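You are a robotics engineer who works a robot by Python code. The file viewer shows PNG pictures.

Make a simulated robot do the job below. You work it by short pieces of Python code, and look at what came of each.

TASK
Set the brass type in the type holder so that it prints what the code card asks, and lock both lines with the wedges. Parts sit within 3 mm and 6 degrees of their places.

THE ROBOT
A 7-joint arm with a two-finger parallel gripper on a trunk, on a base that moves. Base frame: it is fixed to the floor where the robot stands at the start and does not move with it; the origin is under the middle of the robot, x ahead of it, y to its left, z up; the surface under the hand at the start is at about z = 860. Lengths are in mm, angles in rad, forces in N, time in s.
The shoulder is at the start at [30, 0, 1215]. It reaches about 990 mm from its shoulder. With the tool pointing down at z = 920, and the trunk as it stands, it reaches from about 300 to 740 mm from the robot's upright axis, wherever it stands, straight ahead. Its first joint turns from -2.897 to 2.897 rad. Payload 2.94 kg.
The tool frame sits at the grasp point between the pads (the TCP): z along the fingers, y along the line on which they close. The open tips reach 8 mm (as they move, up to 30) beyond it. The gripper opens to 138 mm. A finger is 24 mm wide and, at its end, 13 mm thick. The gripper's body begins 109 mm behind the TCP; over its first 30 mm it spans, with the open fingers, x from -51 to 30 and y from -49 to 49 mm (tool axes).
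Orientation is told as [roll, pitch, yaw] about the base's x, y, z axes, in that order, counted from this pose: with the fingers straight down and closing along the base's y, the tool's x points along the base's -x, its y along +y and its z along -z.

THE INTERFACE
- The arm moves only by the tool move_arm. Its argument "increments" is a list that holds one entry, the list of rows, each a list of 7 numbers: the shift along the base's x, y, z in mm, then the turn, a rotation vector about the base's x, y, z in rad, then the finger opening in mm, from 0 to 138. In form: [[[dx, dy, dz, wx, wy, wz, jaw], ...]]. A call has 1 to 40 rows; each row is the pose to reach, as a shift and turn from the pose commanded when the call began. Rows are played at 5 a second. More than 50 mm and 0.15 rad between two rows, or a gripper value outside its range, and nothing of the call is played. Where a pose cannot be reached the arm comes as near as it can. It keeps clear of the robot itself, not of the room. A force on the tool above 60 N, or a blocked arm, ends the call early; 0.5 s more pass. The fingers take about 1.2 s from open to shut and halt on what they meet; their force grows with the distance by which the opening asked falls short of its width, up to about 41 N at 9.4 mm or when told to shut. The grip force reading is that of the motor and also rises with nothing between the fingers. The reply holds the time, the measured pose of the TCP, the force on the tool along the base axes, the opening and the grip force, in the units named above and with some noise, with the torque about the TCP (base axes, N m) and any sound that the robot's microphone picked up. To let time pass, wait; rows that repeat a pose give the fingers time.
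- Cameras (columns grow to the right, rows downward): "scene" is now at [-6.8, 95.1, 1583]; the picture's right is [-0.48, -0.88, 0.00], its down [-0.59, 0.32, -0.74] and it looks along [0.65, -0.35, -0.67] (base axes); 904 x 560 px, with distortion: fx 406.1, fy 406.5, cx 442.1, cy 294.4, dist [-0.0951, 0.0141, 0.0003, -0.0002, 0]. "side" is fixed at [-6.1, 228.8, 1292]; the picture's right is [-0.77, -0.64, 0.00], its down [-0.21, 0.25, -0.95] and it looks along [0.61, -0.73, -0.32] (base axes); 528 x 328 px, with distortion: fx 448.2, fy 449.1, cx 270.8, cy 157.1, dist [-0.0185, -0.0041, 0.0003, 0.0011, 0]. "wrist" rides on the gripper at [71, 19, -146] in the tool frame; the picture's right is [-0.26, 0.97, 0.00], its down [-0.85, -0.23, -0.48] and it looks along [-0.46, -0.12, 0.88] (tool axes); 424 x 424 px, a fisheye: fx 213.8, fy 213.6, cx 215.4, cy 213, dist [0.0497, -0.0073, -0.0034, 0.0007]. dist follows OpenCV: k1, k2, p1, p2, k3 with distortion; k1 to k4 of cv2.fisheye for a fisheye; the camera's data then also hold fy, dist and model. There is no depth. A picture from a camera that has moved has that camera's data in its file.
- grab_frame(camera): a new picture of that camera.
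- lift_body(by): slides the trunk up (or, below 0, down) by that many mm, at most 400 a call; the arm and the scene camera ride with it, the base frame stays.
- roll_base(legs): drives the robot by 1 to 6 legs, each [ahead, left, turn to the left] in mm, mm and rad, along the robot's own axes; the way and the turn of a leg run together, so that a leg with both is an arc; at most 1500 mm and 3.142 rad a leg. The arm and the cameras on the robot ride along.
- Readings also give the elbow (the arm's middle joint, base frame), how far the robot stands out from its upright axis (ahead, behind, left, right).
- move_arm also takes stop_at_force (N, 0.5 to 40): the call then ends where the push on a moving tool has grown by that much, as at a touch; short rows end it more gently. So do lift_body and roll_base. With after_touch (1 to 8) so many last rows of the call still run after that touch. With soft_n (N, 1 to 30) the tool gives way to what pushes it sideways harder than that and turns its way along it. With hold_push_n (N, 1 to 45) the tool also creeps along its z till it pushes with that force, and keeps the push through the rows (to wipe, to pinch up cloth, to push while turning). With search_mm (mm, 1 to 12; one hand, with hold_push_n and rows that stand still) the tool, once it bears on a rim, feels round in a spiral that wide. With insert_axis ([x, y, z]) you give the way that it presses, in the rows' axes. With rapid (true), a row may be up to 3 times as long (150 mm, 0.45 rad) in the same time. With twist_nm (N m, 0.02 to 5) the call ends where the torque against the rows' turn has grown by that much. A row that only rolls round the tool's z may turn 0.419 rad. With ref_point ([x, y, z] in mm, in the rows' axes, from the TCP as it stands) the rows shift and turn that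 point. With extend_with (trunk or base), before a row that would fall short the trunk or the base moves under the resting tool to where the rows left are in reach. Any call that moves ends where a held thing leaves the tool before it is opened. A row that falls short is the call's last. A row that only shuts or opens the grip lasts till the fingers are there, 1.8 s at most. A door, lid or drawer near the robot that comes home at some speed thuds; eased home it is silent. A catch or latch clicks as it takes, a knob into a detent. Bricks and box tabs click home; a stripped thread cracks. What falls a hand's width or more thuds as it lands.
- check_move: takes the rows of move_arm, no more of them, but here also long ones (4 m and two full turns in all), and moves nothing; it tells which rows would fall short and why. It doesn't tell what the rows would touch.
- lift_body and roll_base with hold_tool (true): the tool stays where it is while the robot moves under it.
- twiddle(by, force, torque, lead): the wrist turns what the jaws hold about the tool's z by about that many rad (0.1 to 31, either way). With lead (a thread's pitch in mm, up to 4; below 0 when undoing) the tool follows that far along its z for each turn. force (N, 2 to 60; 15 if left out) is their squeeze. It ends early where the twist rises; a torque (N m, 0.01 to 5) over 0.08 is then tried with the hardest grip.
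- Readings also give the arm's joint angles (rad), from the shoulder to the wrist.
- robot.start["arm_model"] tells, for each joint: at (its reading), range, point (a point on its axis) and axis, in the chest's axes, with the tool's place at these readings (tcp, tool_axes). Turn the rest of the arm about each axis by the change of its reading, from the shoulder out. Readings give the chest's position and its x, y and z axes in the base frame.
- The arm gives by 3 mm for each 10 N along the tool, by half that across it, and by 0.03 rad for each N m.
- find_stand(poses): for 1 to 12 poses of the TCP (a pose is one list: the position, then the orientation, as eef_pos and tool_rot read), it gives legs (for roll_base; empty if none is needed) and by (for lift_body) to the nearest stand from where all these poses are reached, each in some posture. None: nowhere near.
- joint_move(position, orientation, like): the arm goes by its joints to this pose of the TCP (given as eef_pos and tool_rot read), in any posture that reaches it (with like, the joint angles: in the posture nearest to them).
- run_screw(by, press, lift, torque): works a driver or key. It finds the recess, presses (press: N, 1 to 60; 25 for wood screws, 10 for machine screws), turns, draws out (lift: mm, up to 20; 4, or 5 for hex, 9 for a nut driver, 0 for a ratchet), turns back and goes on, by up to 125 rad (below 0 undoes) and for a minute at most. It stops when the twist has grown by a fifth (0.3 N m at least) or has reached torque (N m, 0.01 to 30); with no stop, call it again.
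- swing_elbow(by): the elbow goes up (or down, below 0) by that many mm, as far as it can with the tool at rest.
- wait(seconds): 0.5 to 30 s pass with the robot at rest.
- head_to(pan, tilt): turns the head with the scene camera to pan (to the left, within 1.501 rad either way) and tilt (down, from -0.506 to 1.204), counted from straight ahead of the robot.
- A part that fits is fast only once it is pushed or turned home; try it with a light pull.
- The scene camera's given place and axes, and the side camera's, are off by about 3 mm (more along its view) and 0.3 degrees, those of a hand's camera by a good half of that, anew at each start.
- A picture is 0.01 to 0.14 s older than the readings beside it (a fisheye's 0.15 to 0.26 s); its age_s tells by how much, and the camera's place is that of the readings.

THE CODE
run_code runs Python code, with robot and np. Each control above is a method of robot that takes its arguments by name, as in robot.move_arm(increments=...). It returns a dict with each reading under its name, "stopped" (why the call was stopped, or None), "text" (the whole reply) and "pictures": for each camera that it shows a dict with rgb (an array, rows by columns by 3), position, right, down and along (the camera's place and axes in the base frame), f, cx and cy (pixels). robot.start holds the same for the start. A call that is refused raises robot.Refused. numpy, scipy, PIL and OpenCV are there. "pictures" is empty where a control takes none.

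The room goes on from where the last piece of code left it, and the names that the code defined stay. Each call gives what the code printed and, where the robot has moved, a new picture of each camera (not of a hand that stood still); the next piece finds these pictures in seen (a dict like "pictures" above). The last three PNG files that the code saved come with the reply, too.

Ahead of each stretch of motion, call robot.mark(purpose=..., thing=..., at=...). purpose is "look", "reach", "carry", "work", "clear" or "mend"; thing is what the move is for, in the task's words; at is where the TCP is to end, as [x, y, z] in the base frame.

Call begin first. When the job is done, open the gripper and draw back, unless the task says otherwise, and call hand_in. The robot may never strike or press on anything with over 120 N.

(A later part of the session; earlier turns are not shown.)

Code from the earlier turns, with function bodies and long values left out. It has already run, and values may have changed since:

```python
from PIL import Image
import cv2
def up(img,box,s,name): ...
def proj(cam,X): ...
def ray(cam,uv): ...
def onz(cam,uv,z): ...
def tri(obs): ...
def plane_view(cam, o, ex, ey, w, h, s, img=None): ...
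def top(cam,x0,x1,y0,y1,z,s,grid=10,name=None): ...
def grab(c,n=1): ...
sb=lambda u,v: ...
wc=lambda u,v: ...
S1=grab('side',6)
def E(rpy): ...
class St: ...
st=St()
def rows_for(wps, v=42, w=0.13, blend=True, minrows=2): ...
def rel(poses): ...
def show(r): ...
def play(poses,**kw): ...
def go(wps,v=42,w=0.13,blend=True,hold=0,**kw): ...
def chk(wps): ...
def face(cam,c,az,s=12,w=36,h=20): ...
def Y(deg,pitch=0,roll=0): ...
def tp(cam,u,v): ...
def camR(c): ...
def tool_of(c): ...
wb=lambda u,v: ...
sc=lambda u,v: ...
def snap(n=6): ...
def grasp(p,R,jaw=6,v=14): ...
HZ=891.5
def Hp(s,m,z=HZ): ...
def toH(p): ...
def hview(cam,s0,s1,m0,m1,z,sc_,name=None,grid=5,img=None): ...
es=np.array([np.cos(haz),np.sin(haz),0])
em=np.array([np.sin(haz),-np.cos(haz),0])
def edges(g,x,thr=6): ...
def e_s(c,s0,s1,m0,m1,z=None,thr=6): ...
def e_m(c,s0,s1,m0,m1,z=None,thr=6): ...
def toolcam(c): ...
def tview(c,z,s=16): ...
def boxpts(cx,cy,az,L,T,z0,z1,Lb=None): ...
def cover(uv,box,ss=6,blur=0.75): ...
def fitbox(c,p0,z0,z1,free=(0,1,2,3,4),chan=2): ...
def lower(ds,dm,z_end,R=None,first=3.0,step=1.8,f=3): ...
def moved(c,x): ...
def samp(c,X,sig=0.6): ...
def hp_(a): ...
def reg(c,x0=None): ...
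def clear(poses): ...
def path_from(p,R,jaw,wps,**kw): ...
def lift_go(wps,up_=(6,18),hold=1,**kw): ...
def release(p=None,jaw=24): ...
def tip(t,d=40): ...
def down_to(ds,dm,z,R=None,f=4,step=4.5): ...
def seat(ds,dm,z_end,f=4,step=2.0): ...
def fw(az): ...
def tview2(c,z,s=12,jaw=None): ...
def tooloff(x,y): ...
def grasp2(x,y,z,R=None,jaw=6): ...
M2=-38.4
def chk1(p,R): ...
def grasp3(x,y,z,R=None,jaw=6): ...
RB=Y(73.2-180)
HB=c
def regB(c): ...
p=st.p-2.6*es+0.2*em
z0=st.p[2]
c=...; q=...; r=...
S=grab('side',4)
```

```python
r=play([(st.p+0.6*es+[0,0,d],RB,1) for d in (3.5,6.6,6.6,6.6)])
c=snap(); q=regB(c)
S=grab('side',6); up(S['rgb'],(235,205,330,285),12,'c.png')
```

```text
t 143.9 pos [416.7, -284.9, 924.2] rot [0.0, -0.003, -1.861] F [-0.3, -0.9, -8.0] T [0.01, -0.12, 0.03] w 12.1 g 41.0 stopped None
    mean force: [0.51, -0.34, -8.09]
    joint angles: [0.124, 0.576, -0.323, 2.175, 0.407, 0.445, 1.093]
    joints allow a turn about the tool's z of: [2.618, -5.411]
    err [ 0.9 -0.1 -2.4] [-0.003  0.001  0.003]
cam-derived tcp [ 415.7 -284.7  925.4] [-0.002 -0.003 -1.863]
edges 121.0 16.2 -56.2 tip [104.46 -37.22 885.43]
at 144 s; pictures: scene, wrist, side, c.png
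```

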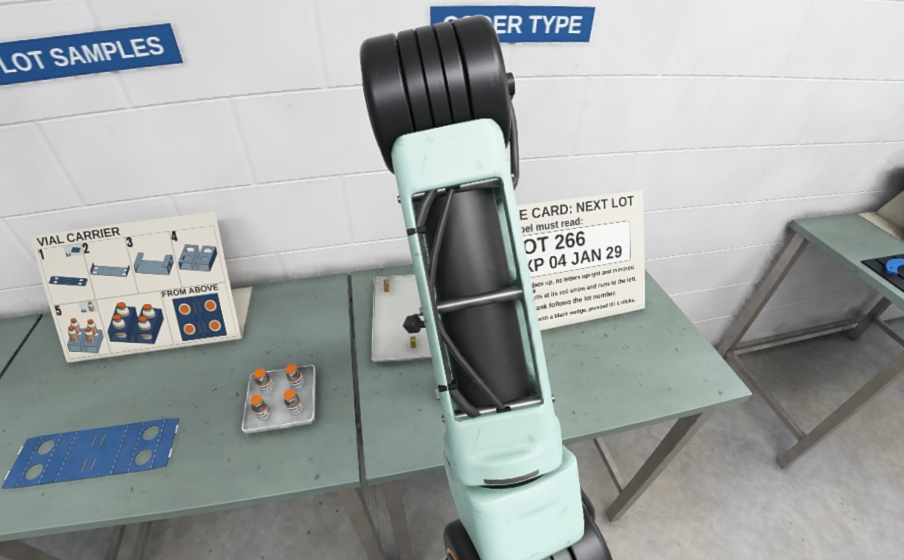

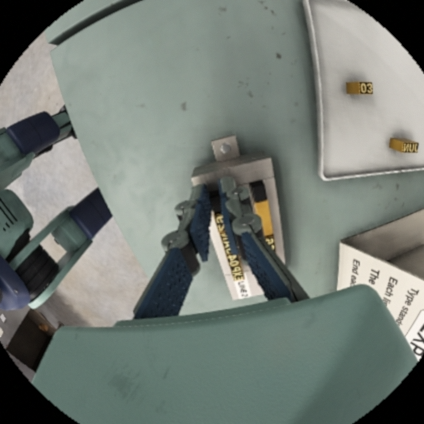

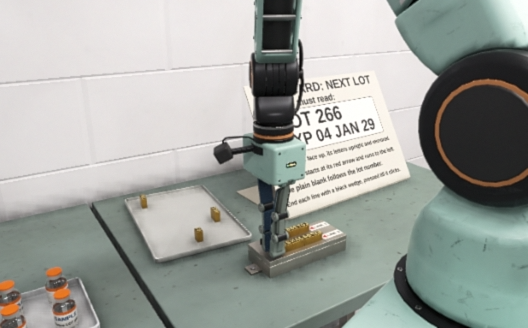

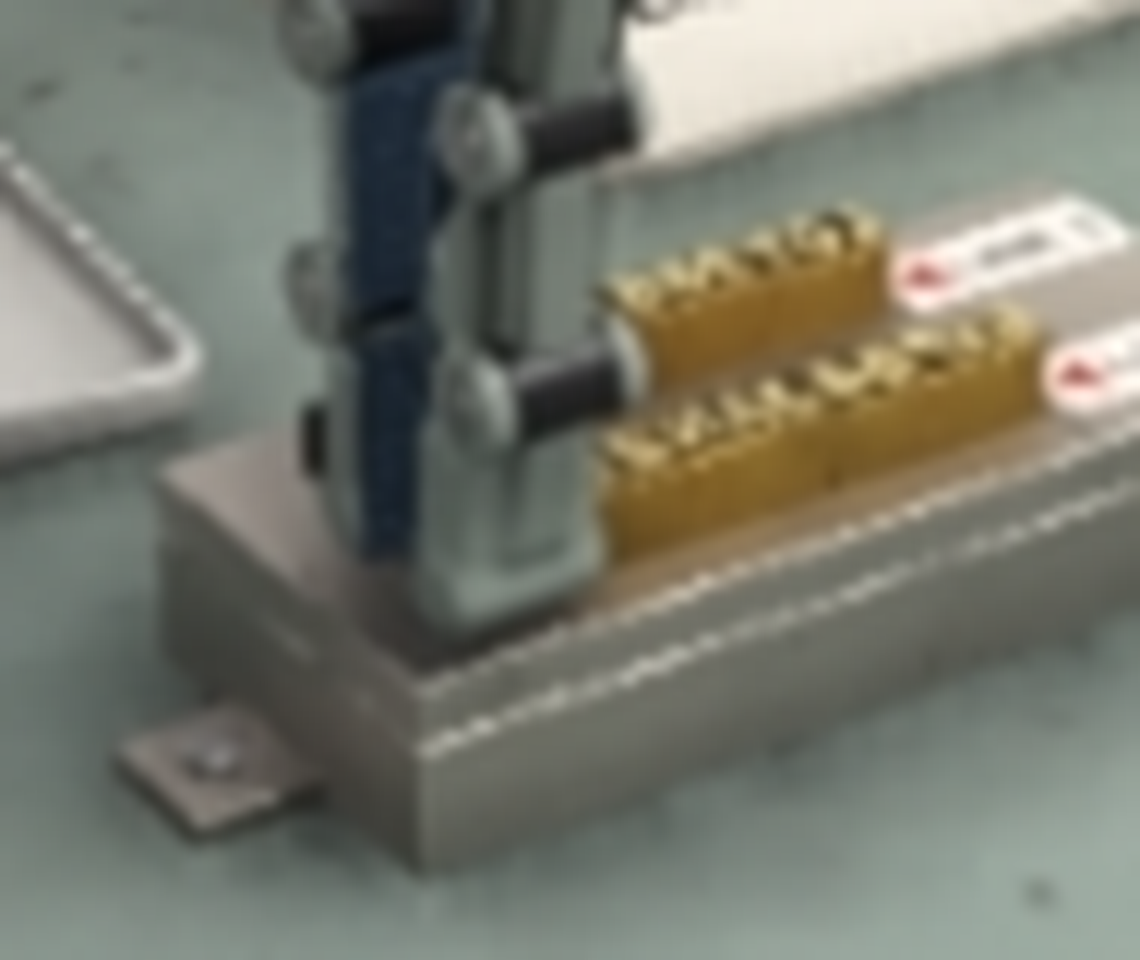

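```python
end=Hp(55,-35,1000)
robot.mark(purpose="clear",thing="black wedge for line 2",at=end.tolist())
release(st.p-[0,0,2.5],jaw=20)
r=lift_go([(st.p+[0,0,42],RB,24),(end,RB,138)],v=18,hold=3)
c=snap(10); F1=c; t=reg(c); F1t=t
im=hview(t,-25,125,-65,28,905.5,9,'a.png')
Image.fromarray(im[:,::-1]).save('b.png')
SF=grab('side',10); up(SF['rgb'],(250,210,330,270),16,'c.png')
```

```text
t 144.6 pos [416.9, -284.9, 924.6] rot [0.002, -0.004, -1.863] F [0.0, -0.2, -0.1] T [0.0, 0.01, 0.02] w 20.1 g 0.1 stopped None
    joint angles: [0.124, 0.578, -0.325, 2.171, 0.407, 0.447, 1.093]
    joints allow a turn about the tool's z of: [2.618, -5.411]
    heard: pop
    err [ 1.1 -0.1  0.5] [-0.004 -0.001  0.001]
card clearance cam, body [264. 119.]
t 147.1 pos [405.2, -331.6, 999.9] rot [0.001, 0.003, -1.862] F [-0.6, 0.2, 0.3] T [-0.05, -0.01, 0.0] w 138.0 g 0.0 stopped None
    mean force: [-0.32, -0.14, 0.48]
    joint angles: [0.143, 0.419, -0.445, 2.124, 0.293, 0.656, 1.07]
    joints allow a turn about the tool's z of: [2.618, -5.236]
    err [ 0.7  0.3 -0.1] [ 0.003 -0.002  0.002]
cam-derived tcp [ 403.1 -331.4 1001.4] [ 0.     0.001 -1.864]
reg [ 1.21  1.07  0.75 -0.13] rms 0.069 TCP in holder [  56.28  -35.44 1002.1 ] at 40: [ 56.31 -35.43 962.1 ] yaw -106.86
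at 147 s; pictures: scene, wrist, side, a.png, b.png, c.png
```

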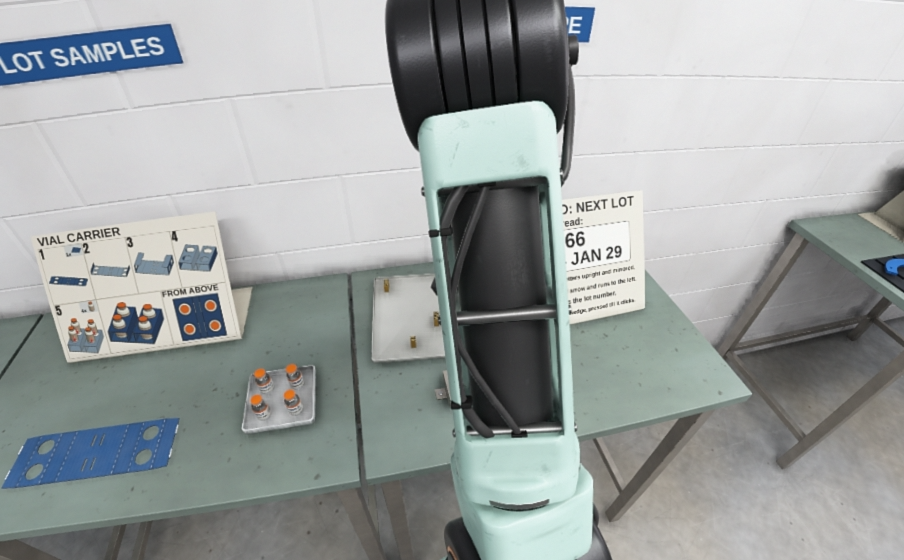

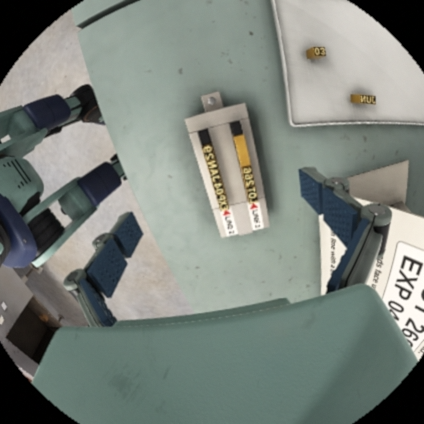

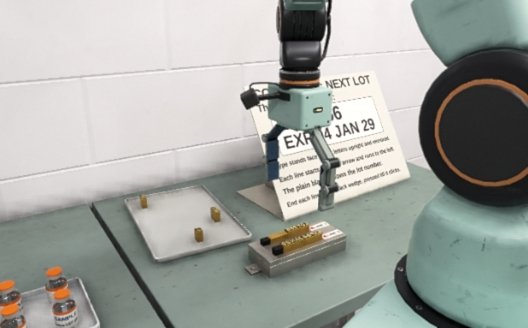

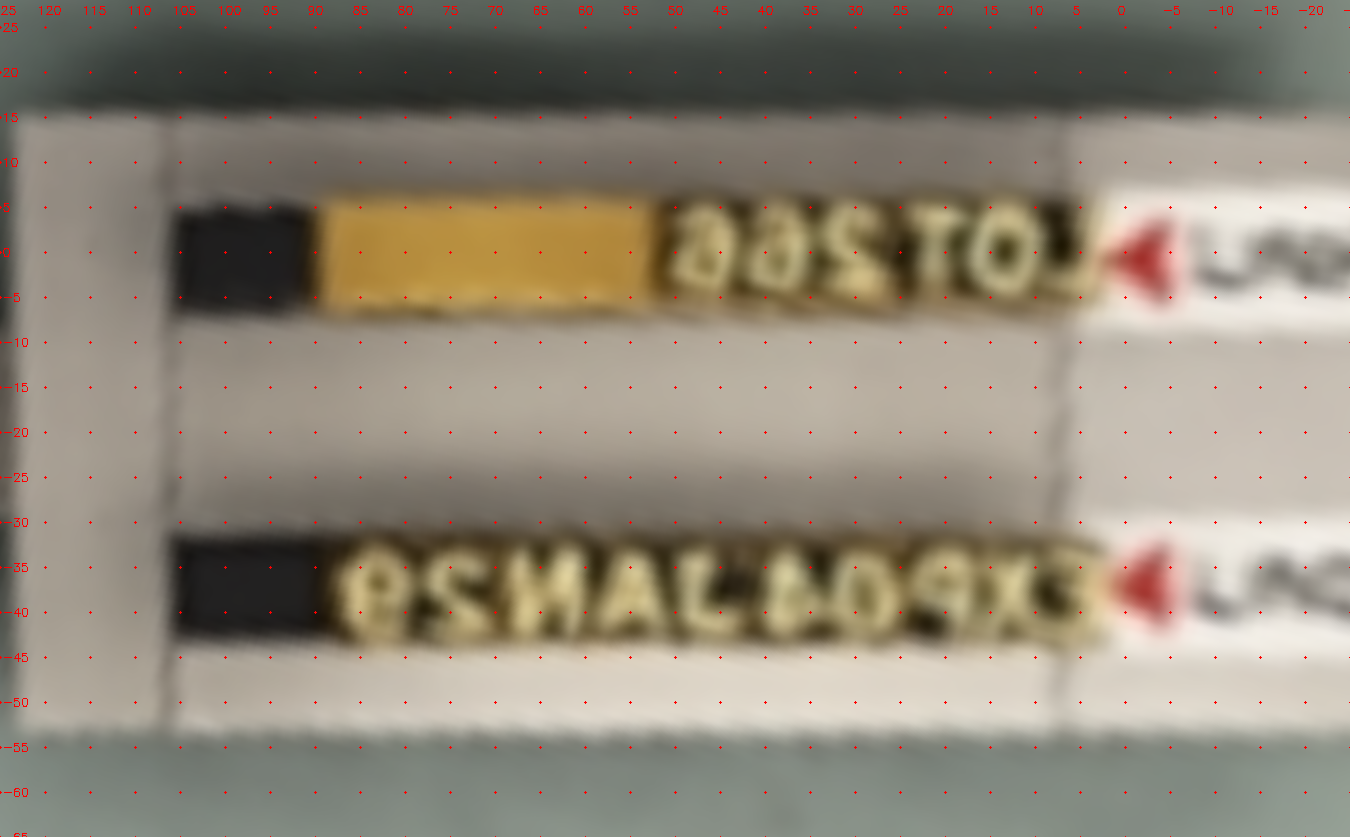

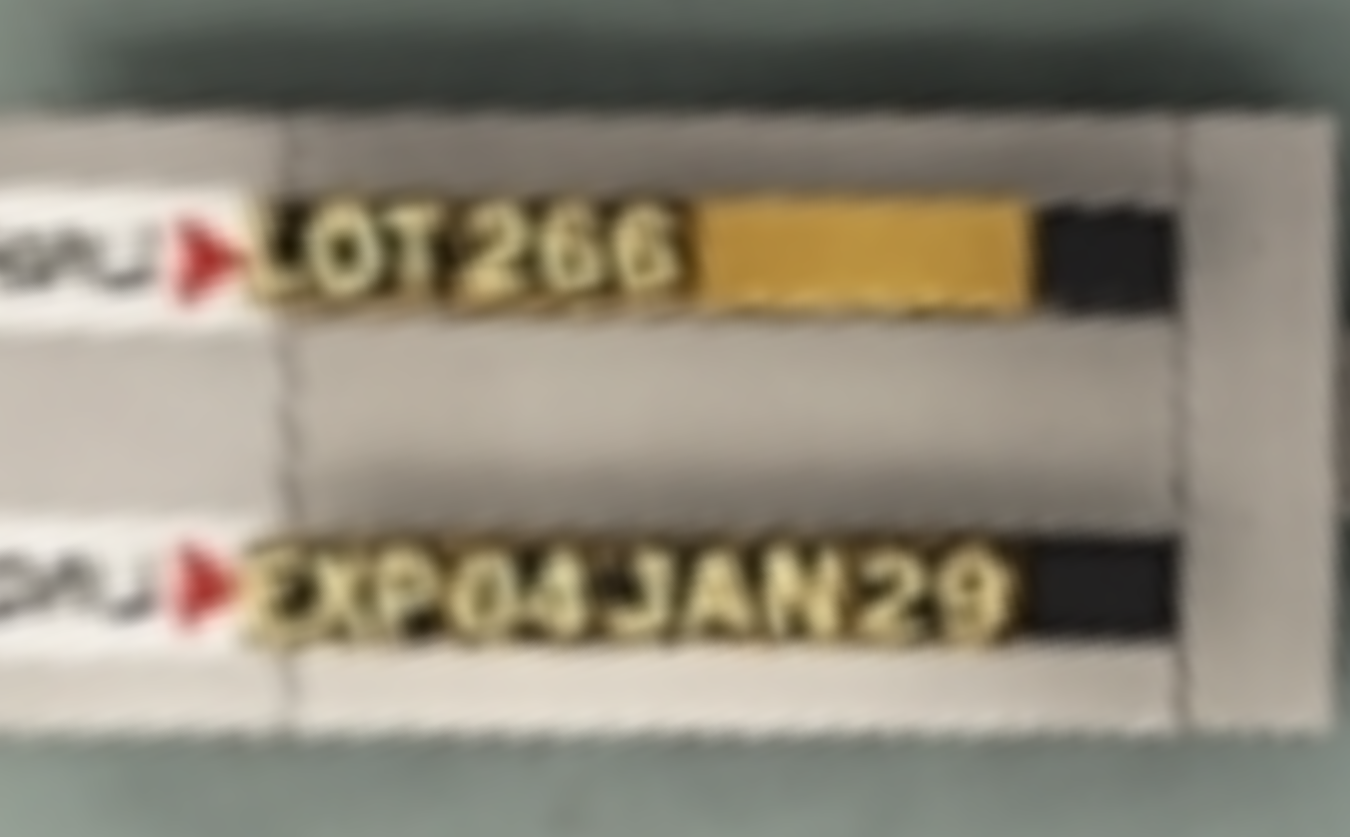

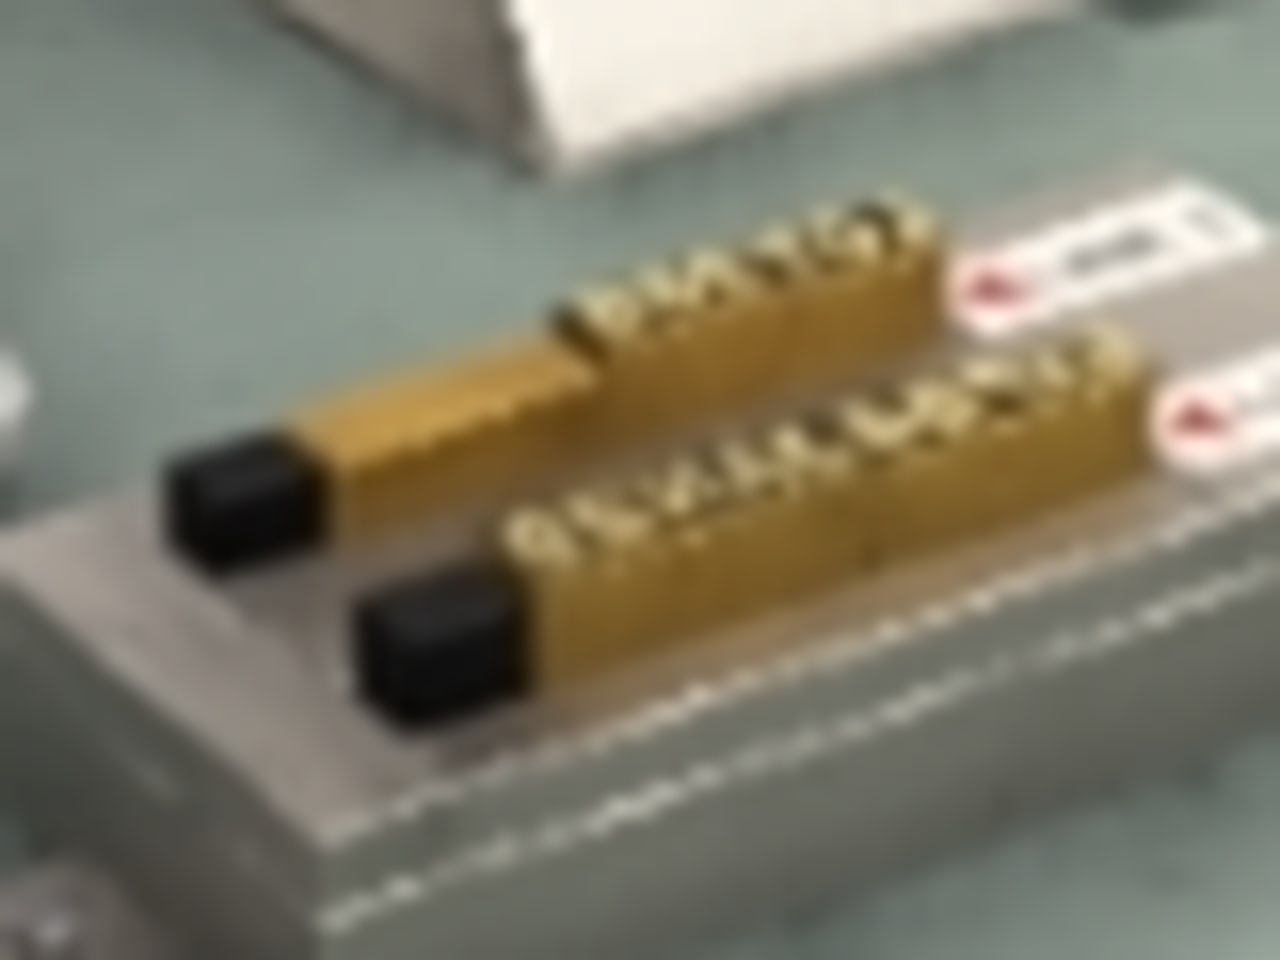

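```python
tg=np.array([416.0,-285.0,924.3])
robot.mark(purpose="mend",thing="black wedge for line 2",at=tg.tolist())
r=go([(tg+[0,0,42],RB,24),(tg+[0,0,18],RB,20)],v=16,hold=2)
c=snap(); q=regB(c)
hview(c,20,150,-70,30,902.5,10,'a.png')
```

```text
t 149.0 pos [415.8, -284.6, 942.6] rot [-0.004, -0.001, -1.86] F [0.4, 0.5, -0.2] T [0.02, 0.02, 0.0] w 21.2 g 0.1 stopped None
    mean force: [0.0, 0.53, 0.19]
    joint angles: [0.094, 0.536, -0.361, 2.171, 0.382, 0.497, 1.114]
    joints allow a turn about the tool's z of: [2.618, -5.411]
    err [-0.2  0.4  0.3] [0.    0.004 0.004]
cam-derived tcp [ 416.  -285.2  941.7] [-0.001 -0.002 -1.864]
edges 121.9 17.1 -55.0 tip [103.25 -37.8  901.67]
at 149 s; pictures: scene, wrist, side, a.png
```

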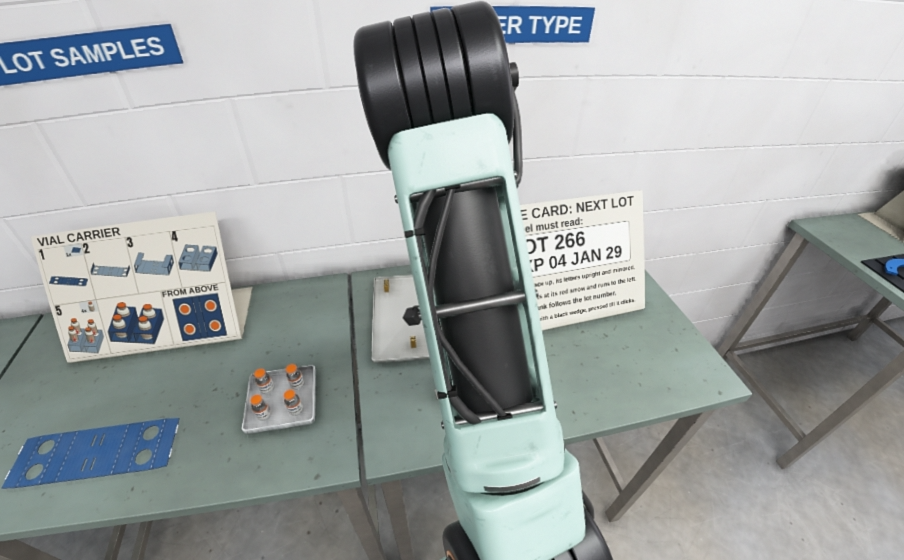

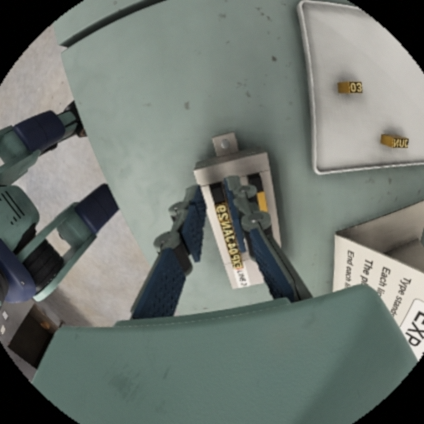

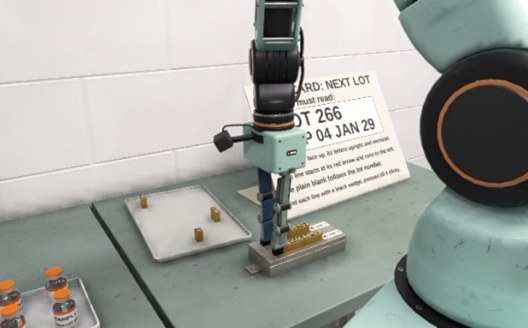

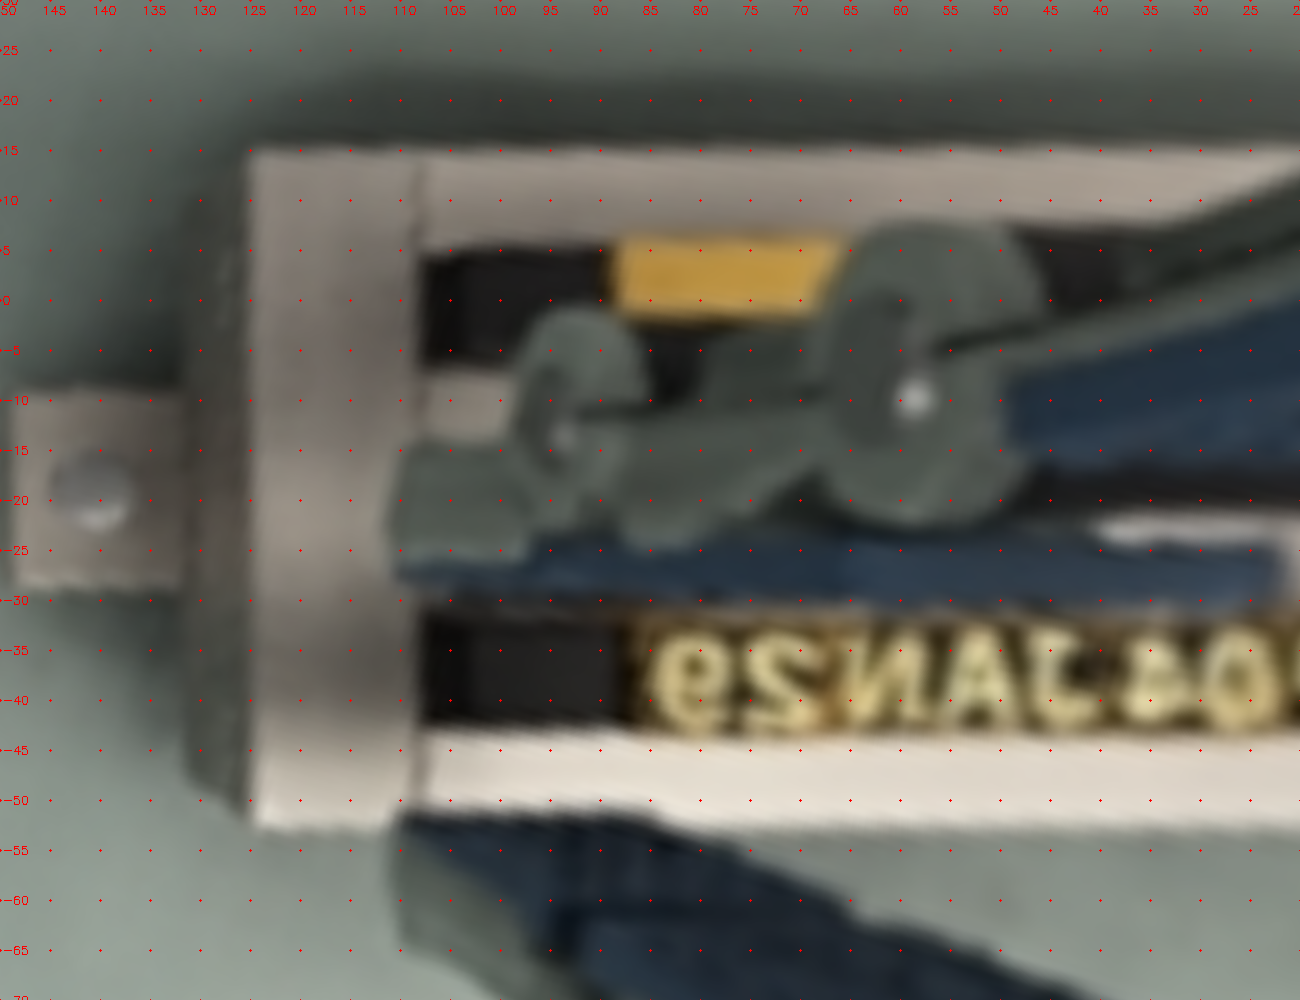

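```python
r,c=grasp2(0.3,0.4,924.0,jaw=3); q0=regB(c); pg=st.p.copy()
r=play([(pg+[0,0,d],RB,3) for d in (0.8,1.6,2.5,3.6,5.5,8,10.5)],stop_at_force=3.5)
c=snap(); q=regB(c)
S=grab('side',6); up(S['rgb'],(250,210,330,270),16,'c.png')
```

```text
t 150.8 pos [416.2, -285.1, 924.1] rot [-0.005, 0.0, -1.861] F [-0.4, 0.8, -1.0] T [0.0, -0.03, 0.01] w 12.1 g 35.9 stopped None
    mean force: [-0.34, 0.24, 0.36]
    joint angles: [0.12, 0.579, -0.33, 2.168, 0.41, 0.456, 1.089]
    joints allow a turn about the tool's z of: [2.618, -5.411]
    err [-0.3 -0.3  0.1] [0.001 0.005 0.003]
cam-derived tcp [ 417.2 -284.8  925.4] [-0.005 -0.001 -1.864]
zg 924.7498100763539
edges 121.85 17.9 -54.5 tip [104.01 -37.6  885.4 ]
t 152.6 pos [418.1, -285.2, 934.3] rot [-0.003, 0.0, -1.863] F [0.1, 0.1, 0.6] T [0.02, 0.0, 0.01] w 12.1 g 36.4 stopped None
    joint angles: [0.105, 0.555, -0.347, 2.169, 0.396, 0.48, 1.101]
    joints allow a turn about the tool's z of: [2.618, -5.411]
    err [ 1.6 -0.4 -0.2] [0.001 0.003 0.001]
cam-derived tcp [ 415.7 -285.3  934.2] [-0.004 -0.    -1.864]
edges 121.0 16.4 -55.9 tip [104.01 -37.41 894.19]
at 153 s; pictures: scene, wrist, side, c.png
```

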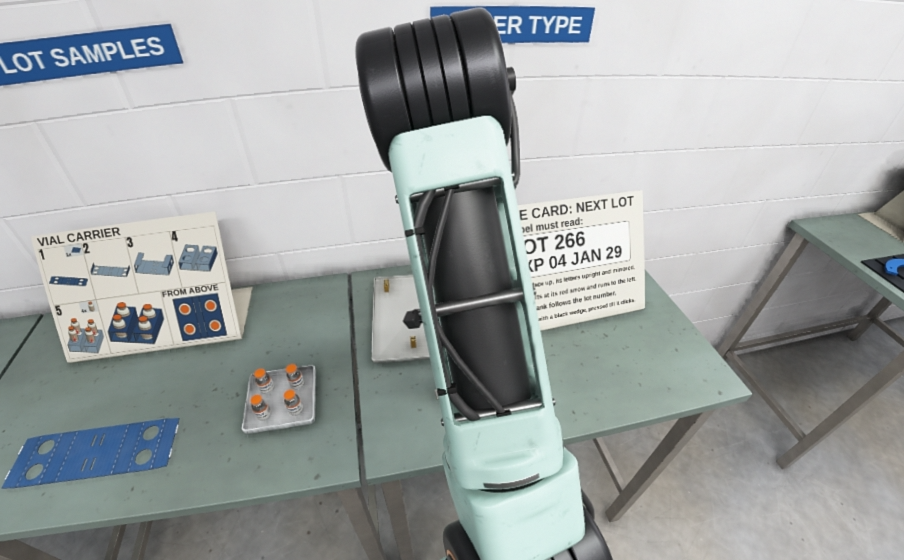

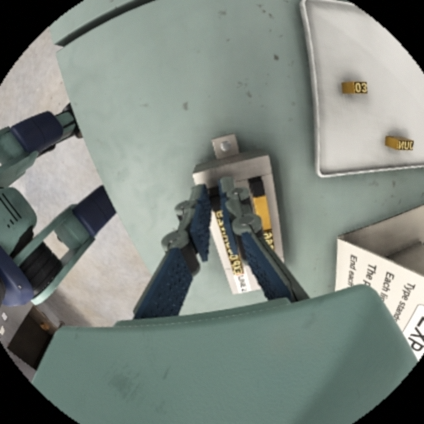

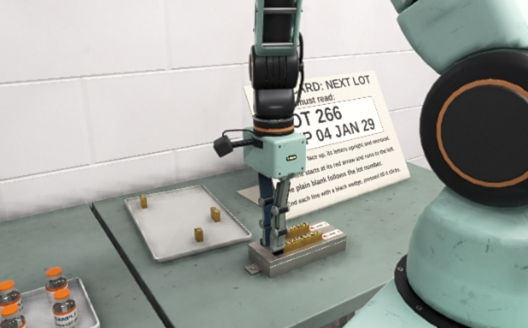

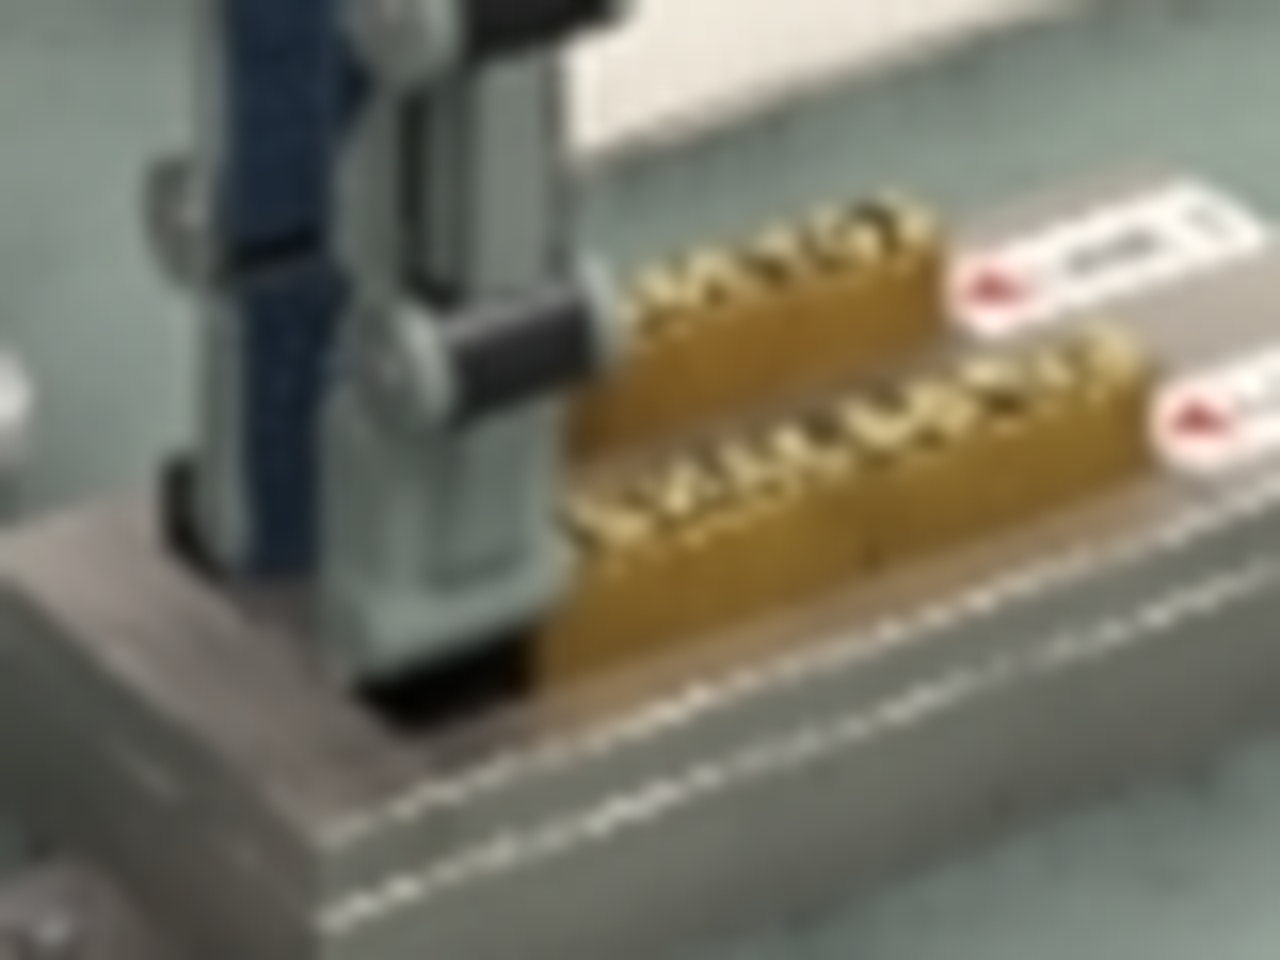

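```python
robot.mark(purpose="work",thing="black wedge for line 2",at=pg.tolist())
r=seat(-0.2,0,920.8,f=14,step=1.7)
c=snap(); q=regB(c)
S=grab('side',6); up(S['rgb'],(250,210,330,270),16,'c.png')
```

```text
t 154.8 pos [415.8, -284.8, 923.0] rot [-0.002, 0.0, -1.863] F [-0.8, 0.3, 7.6] T [-0.05, -0.01, 0.0] w 12.1 g 36.0 stopped None
    joint angles: [0.122, 0.583, -0.328, 2.169, 0.414, 0.452, 1.086]
    joints allow a turn about the tool's z of: [2.618, -5.411]
    heard: snap
    err [-0.6  0.2  2.2] [0.001 0.002 0.001]
cam-derived tcp [ 416.4 -285.8  923.9] [-0.001  0.    -1.865]
edges 121.0 17.6 -54.5 tip [103.73 -37.8  883.9 ]
at 155 s; pictures: scene, wrist, side, c.png
```

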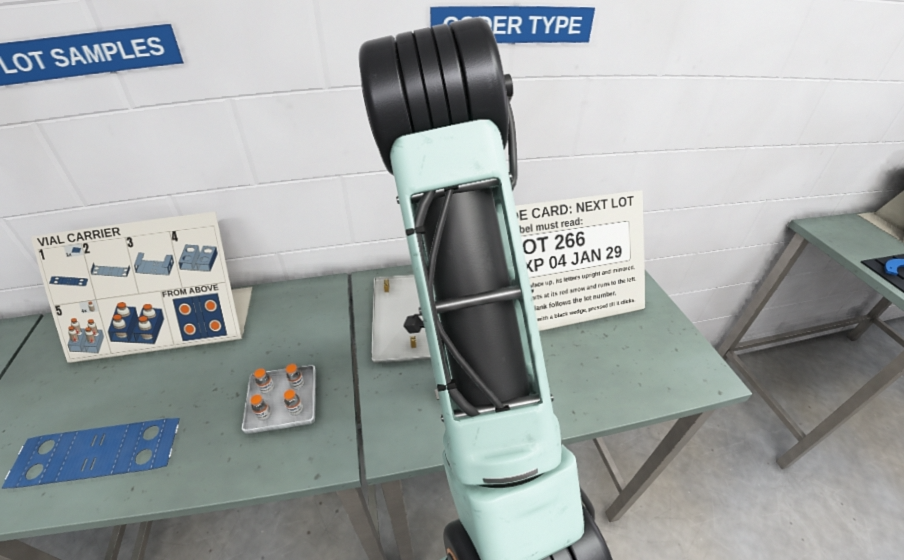

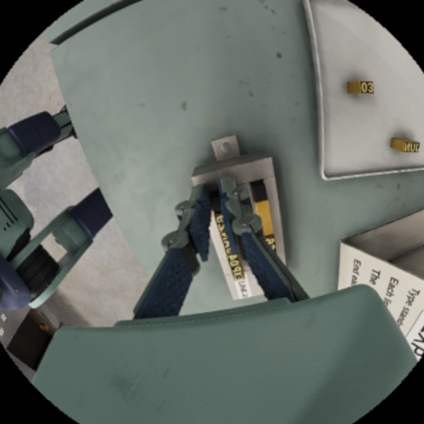

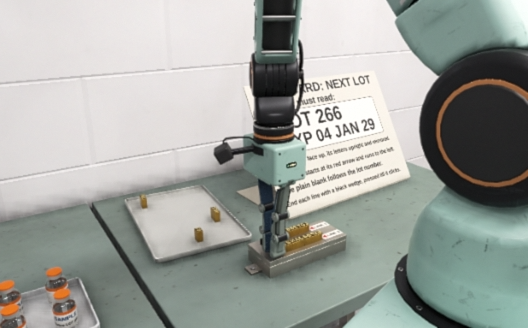

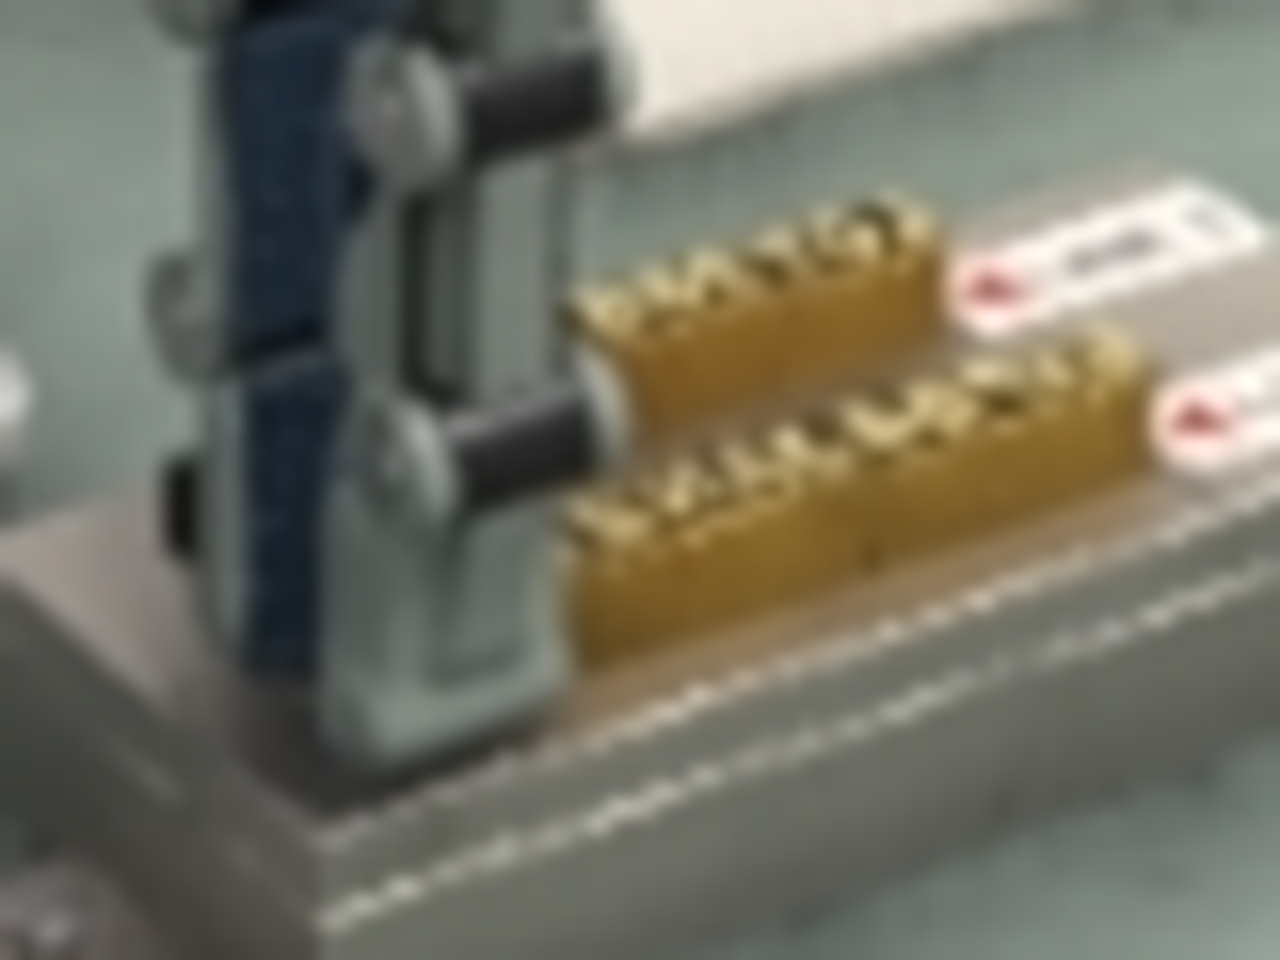

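```python
r=play([(st.p+[0,0,d],RB,3) for d in (2.0,3.4,3.4,3.4)])
mf=r['mean force'][2]; print(mf)
if mf<-1.2 and 'pop' not in r['text']:
    robot.mark(purpose="clear",thing="black wedge for line 2",at=end.tolist())
    r=release(st.p-[0,0,0.9],jaw=20)
    if 'pop' not in r['text']:
        r=lift_go([(st.p+[0,0,42],RB,24),(end,RB,138)],v=18,hold=3)
        c=snap(10); F2=c; t=reg(c)
        im=hview(t,-25,125,-65,28,905,9,'a.png')
SF=grab('side',10); up(SF['rgb'],(250,210,330,270),16,'c.png')
```

```text
t 155.7 pos [415.8, -284.8, 923.0] rot [-0.005, -0.001, -1.859] F [0.8, -0.6, -3.2] T [-0.01, -0.03, 0.03] w 12.1 g 35.9 stopped None
    mean force: [0.34, 0.24, -2.91]
    joint angles: [0.122, 0.581, -0.328, 2.171, 0.414, 0.452, 1.086]
    joints allow a turn about the tool's z of: [2.618, -5.411]
    err [-0.6  0.2 -1.2] [0.    0.005 0.005]
-2.91
t 156.4 pos [416.3, -285.0, 923.7] rot [-0.004, -0.002, -1.863] F [0.3, 0.5, 0.3] T [-0.05, -0.04, -0.04] w 19.6 g 0.1 stopped None
    joint angles: [0.124, 0.583, -0.328, 2.166, 0.414, 0.454, 1.086]
    joints allow a turn about the tool's z of: [2.618, -5.411]
    err [-0.1  0.   0.4] [-0.001  0.004  0.001]
card clearance cam, body [264. 119.]
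t 159.1 pos [404.8, -332.3, 1000.1] rot [0.003, 0.002, -1.861] F [0.3, 0.3, 0.3] T [0.01, -0.01, 0.0] w 138.0 g 0.0 stopped None
    mean force: [0.04, -0.44, 0.18]
    joint angles: [0.141, 0.422, -0.45, 2.124, 0.302, 0.653, 1.063]
    joints allow a turn about the tool's z of: [2.618, -5.236]
    err [ 0.3 -0.4  0.1] [ 0.001 -0.003  0.003]
cam-derived tcp [ 404.3 -331.4  999.4] [ 0.004  0.003 -1.864]
reg [ 1.25  0.7   1.78 -0.1 ] rms 0.071 TCP in holder [  56.7   -34.58 1001.21] at 40: [ 56.81 -34.43 961.21] yaw -106.83
at 159 s; pictures: scene, wrist, side, a.png, c.png
```

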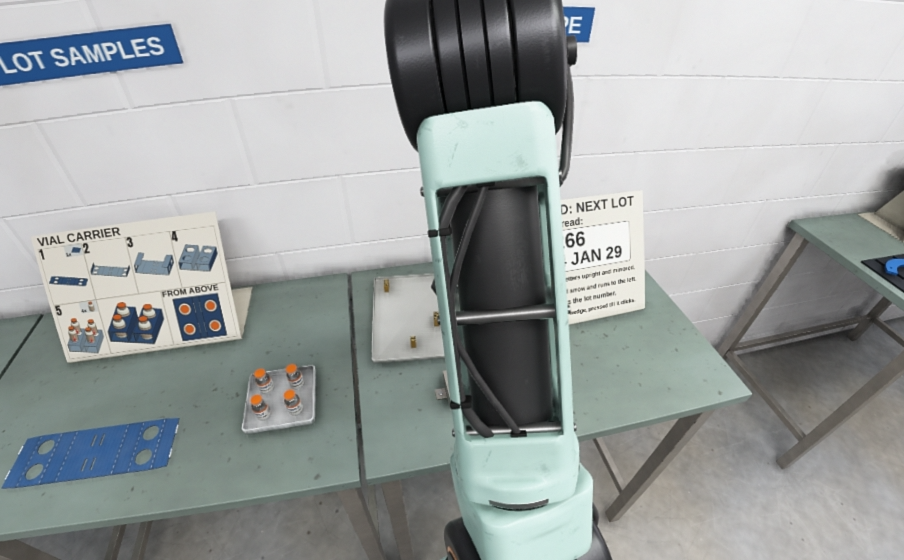

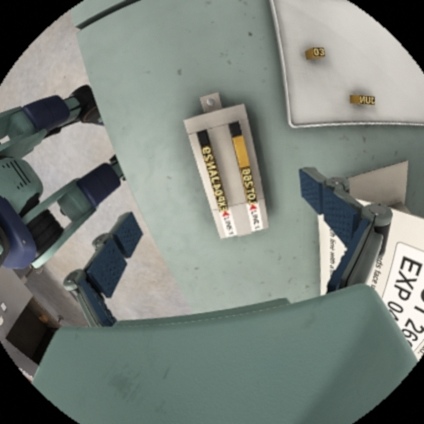

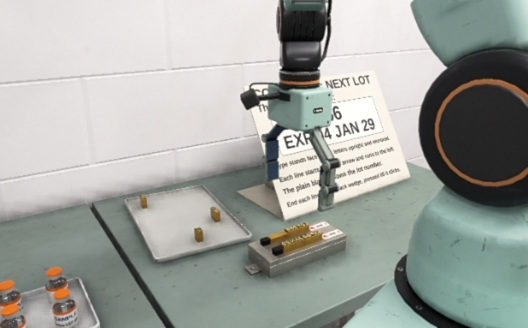

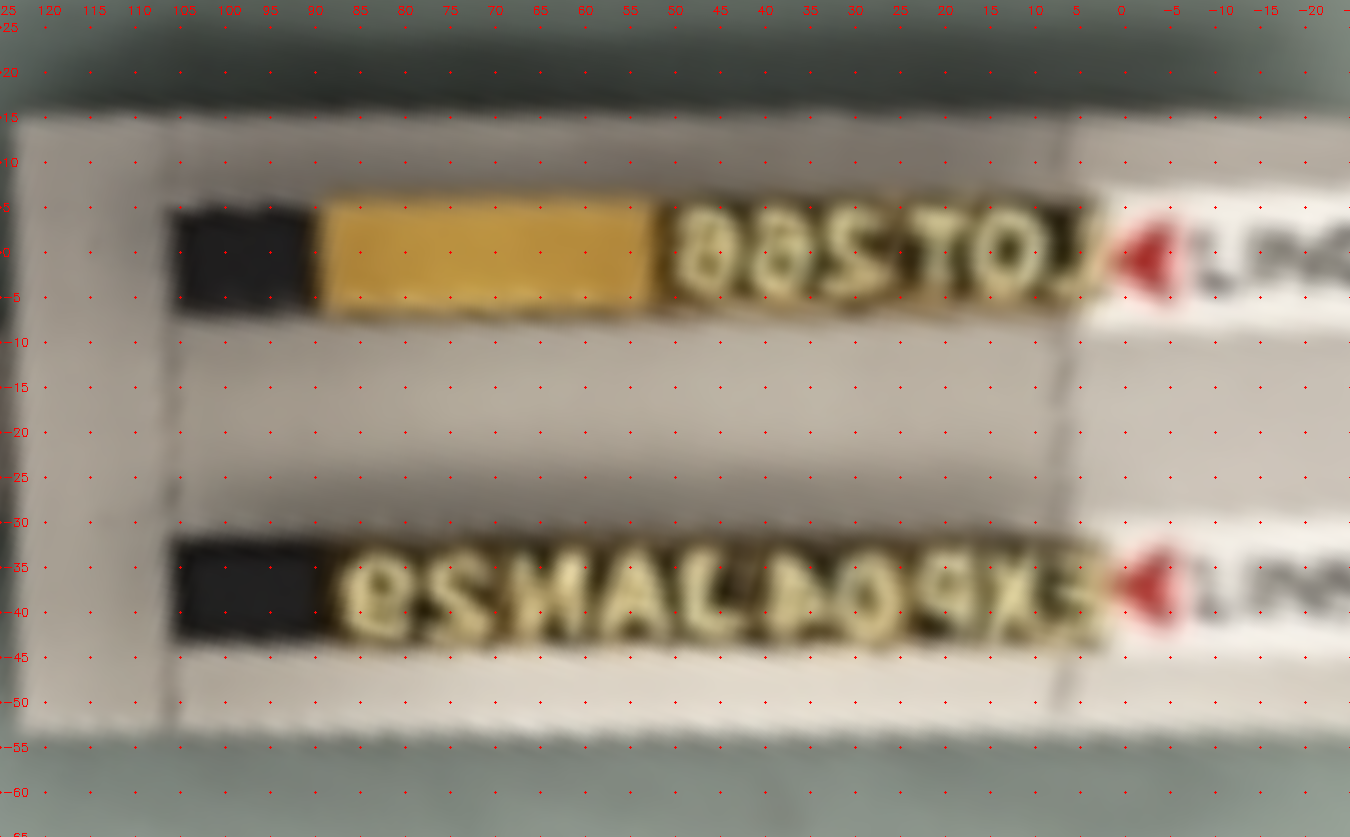

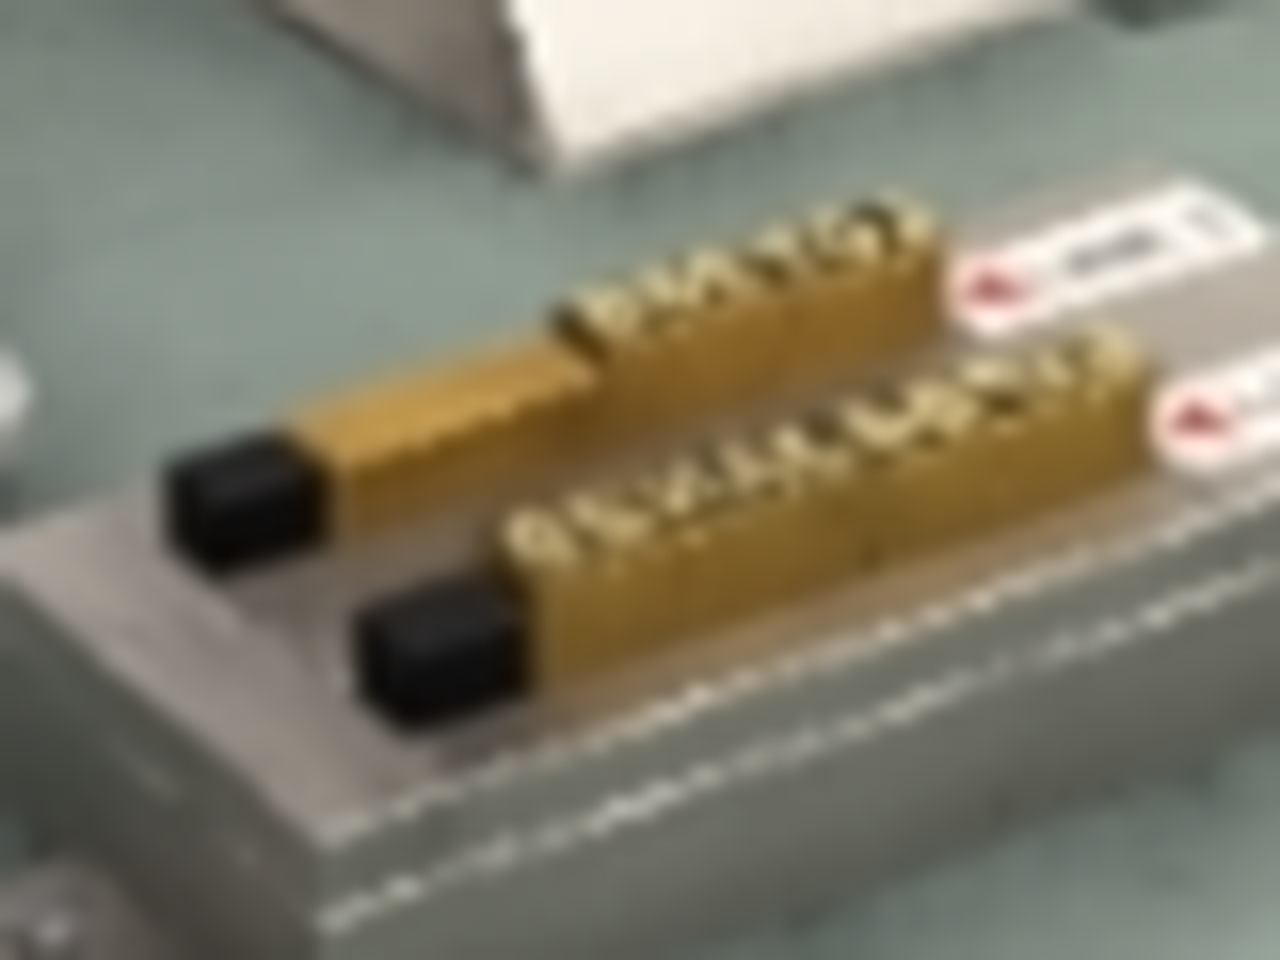

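```python
ims=[]
for m in (-5.7,-44.1):
    im=np.ascontiguousarray(plane_view(SF,Hp(125,m,922),-es,(0,0,-1),140,40,10))
    for z in (891.5,905.5): cv2.line(im,(0,int((922-z)*10)),(1399,int((922-z)*10)),(255,0,0),1)
    ims.append(im)
Image.fromarray(np.vstack(ims)).save('a.png')
up(np.vstack([S1['rgb'][170:290,100:420],SF['rgb'][170:290,100:420]]),(0,0,320,240),4,'b.png')
```

```text
at 159 s; pictures: a.png, b.png
```

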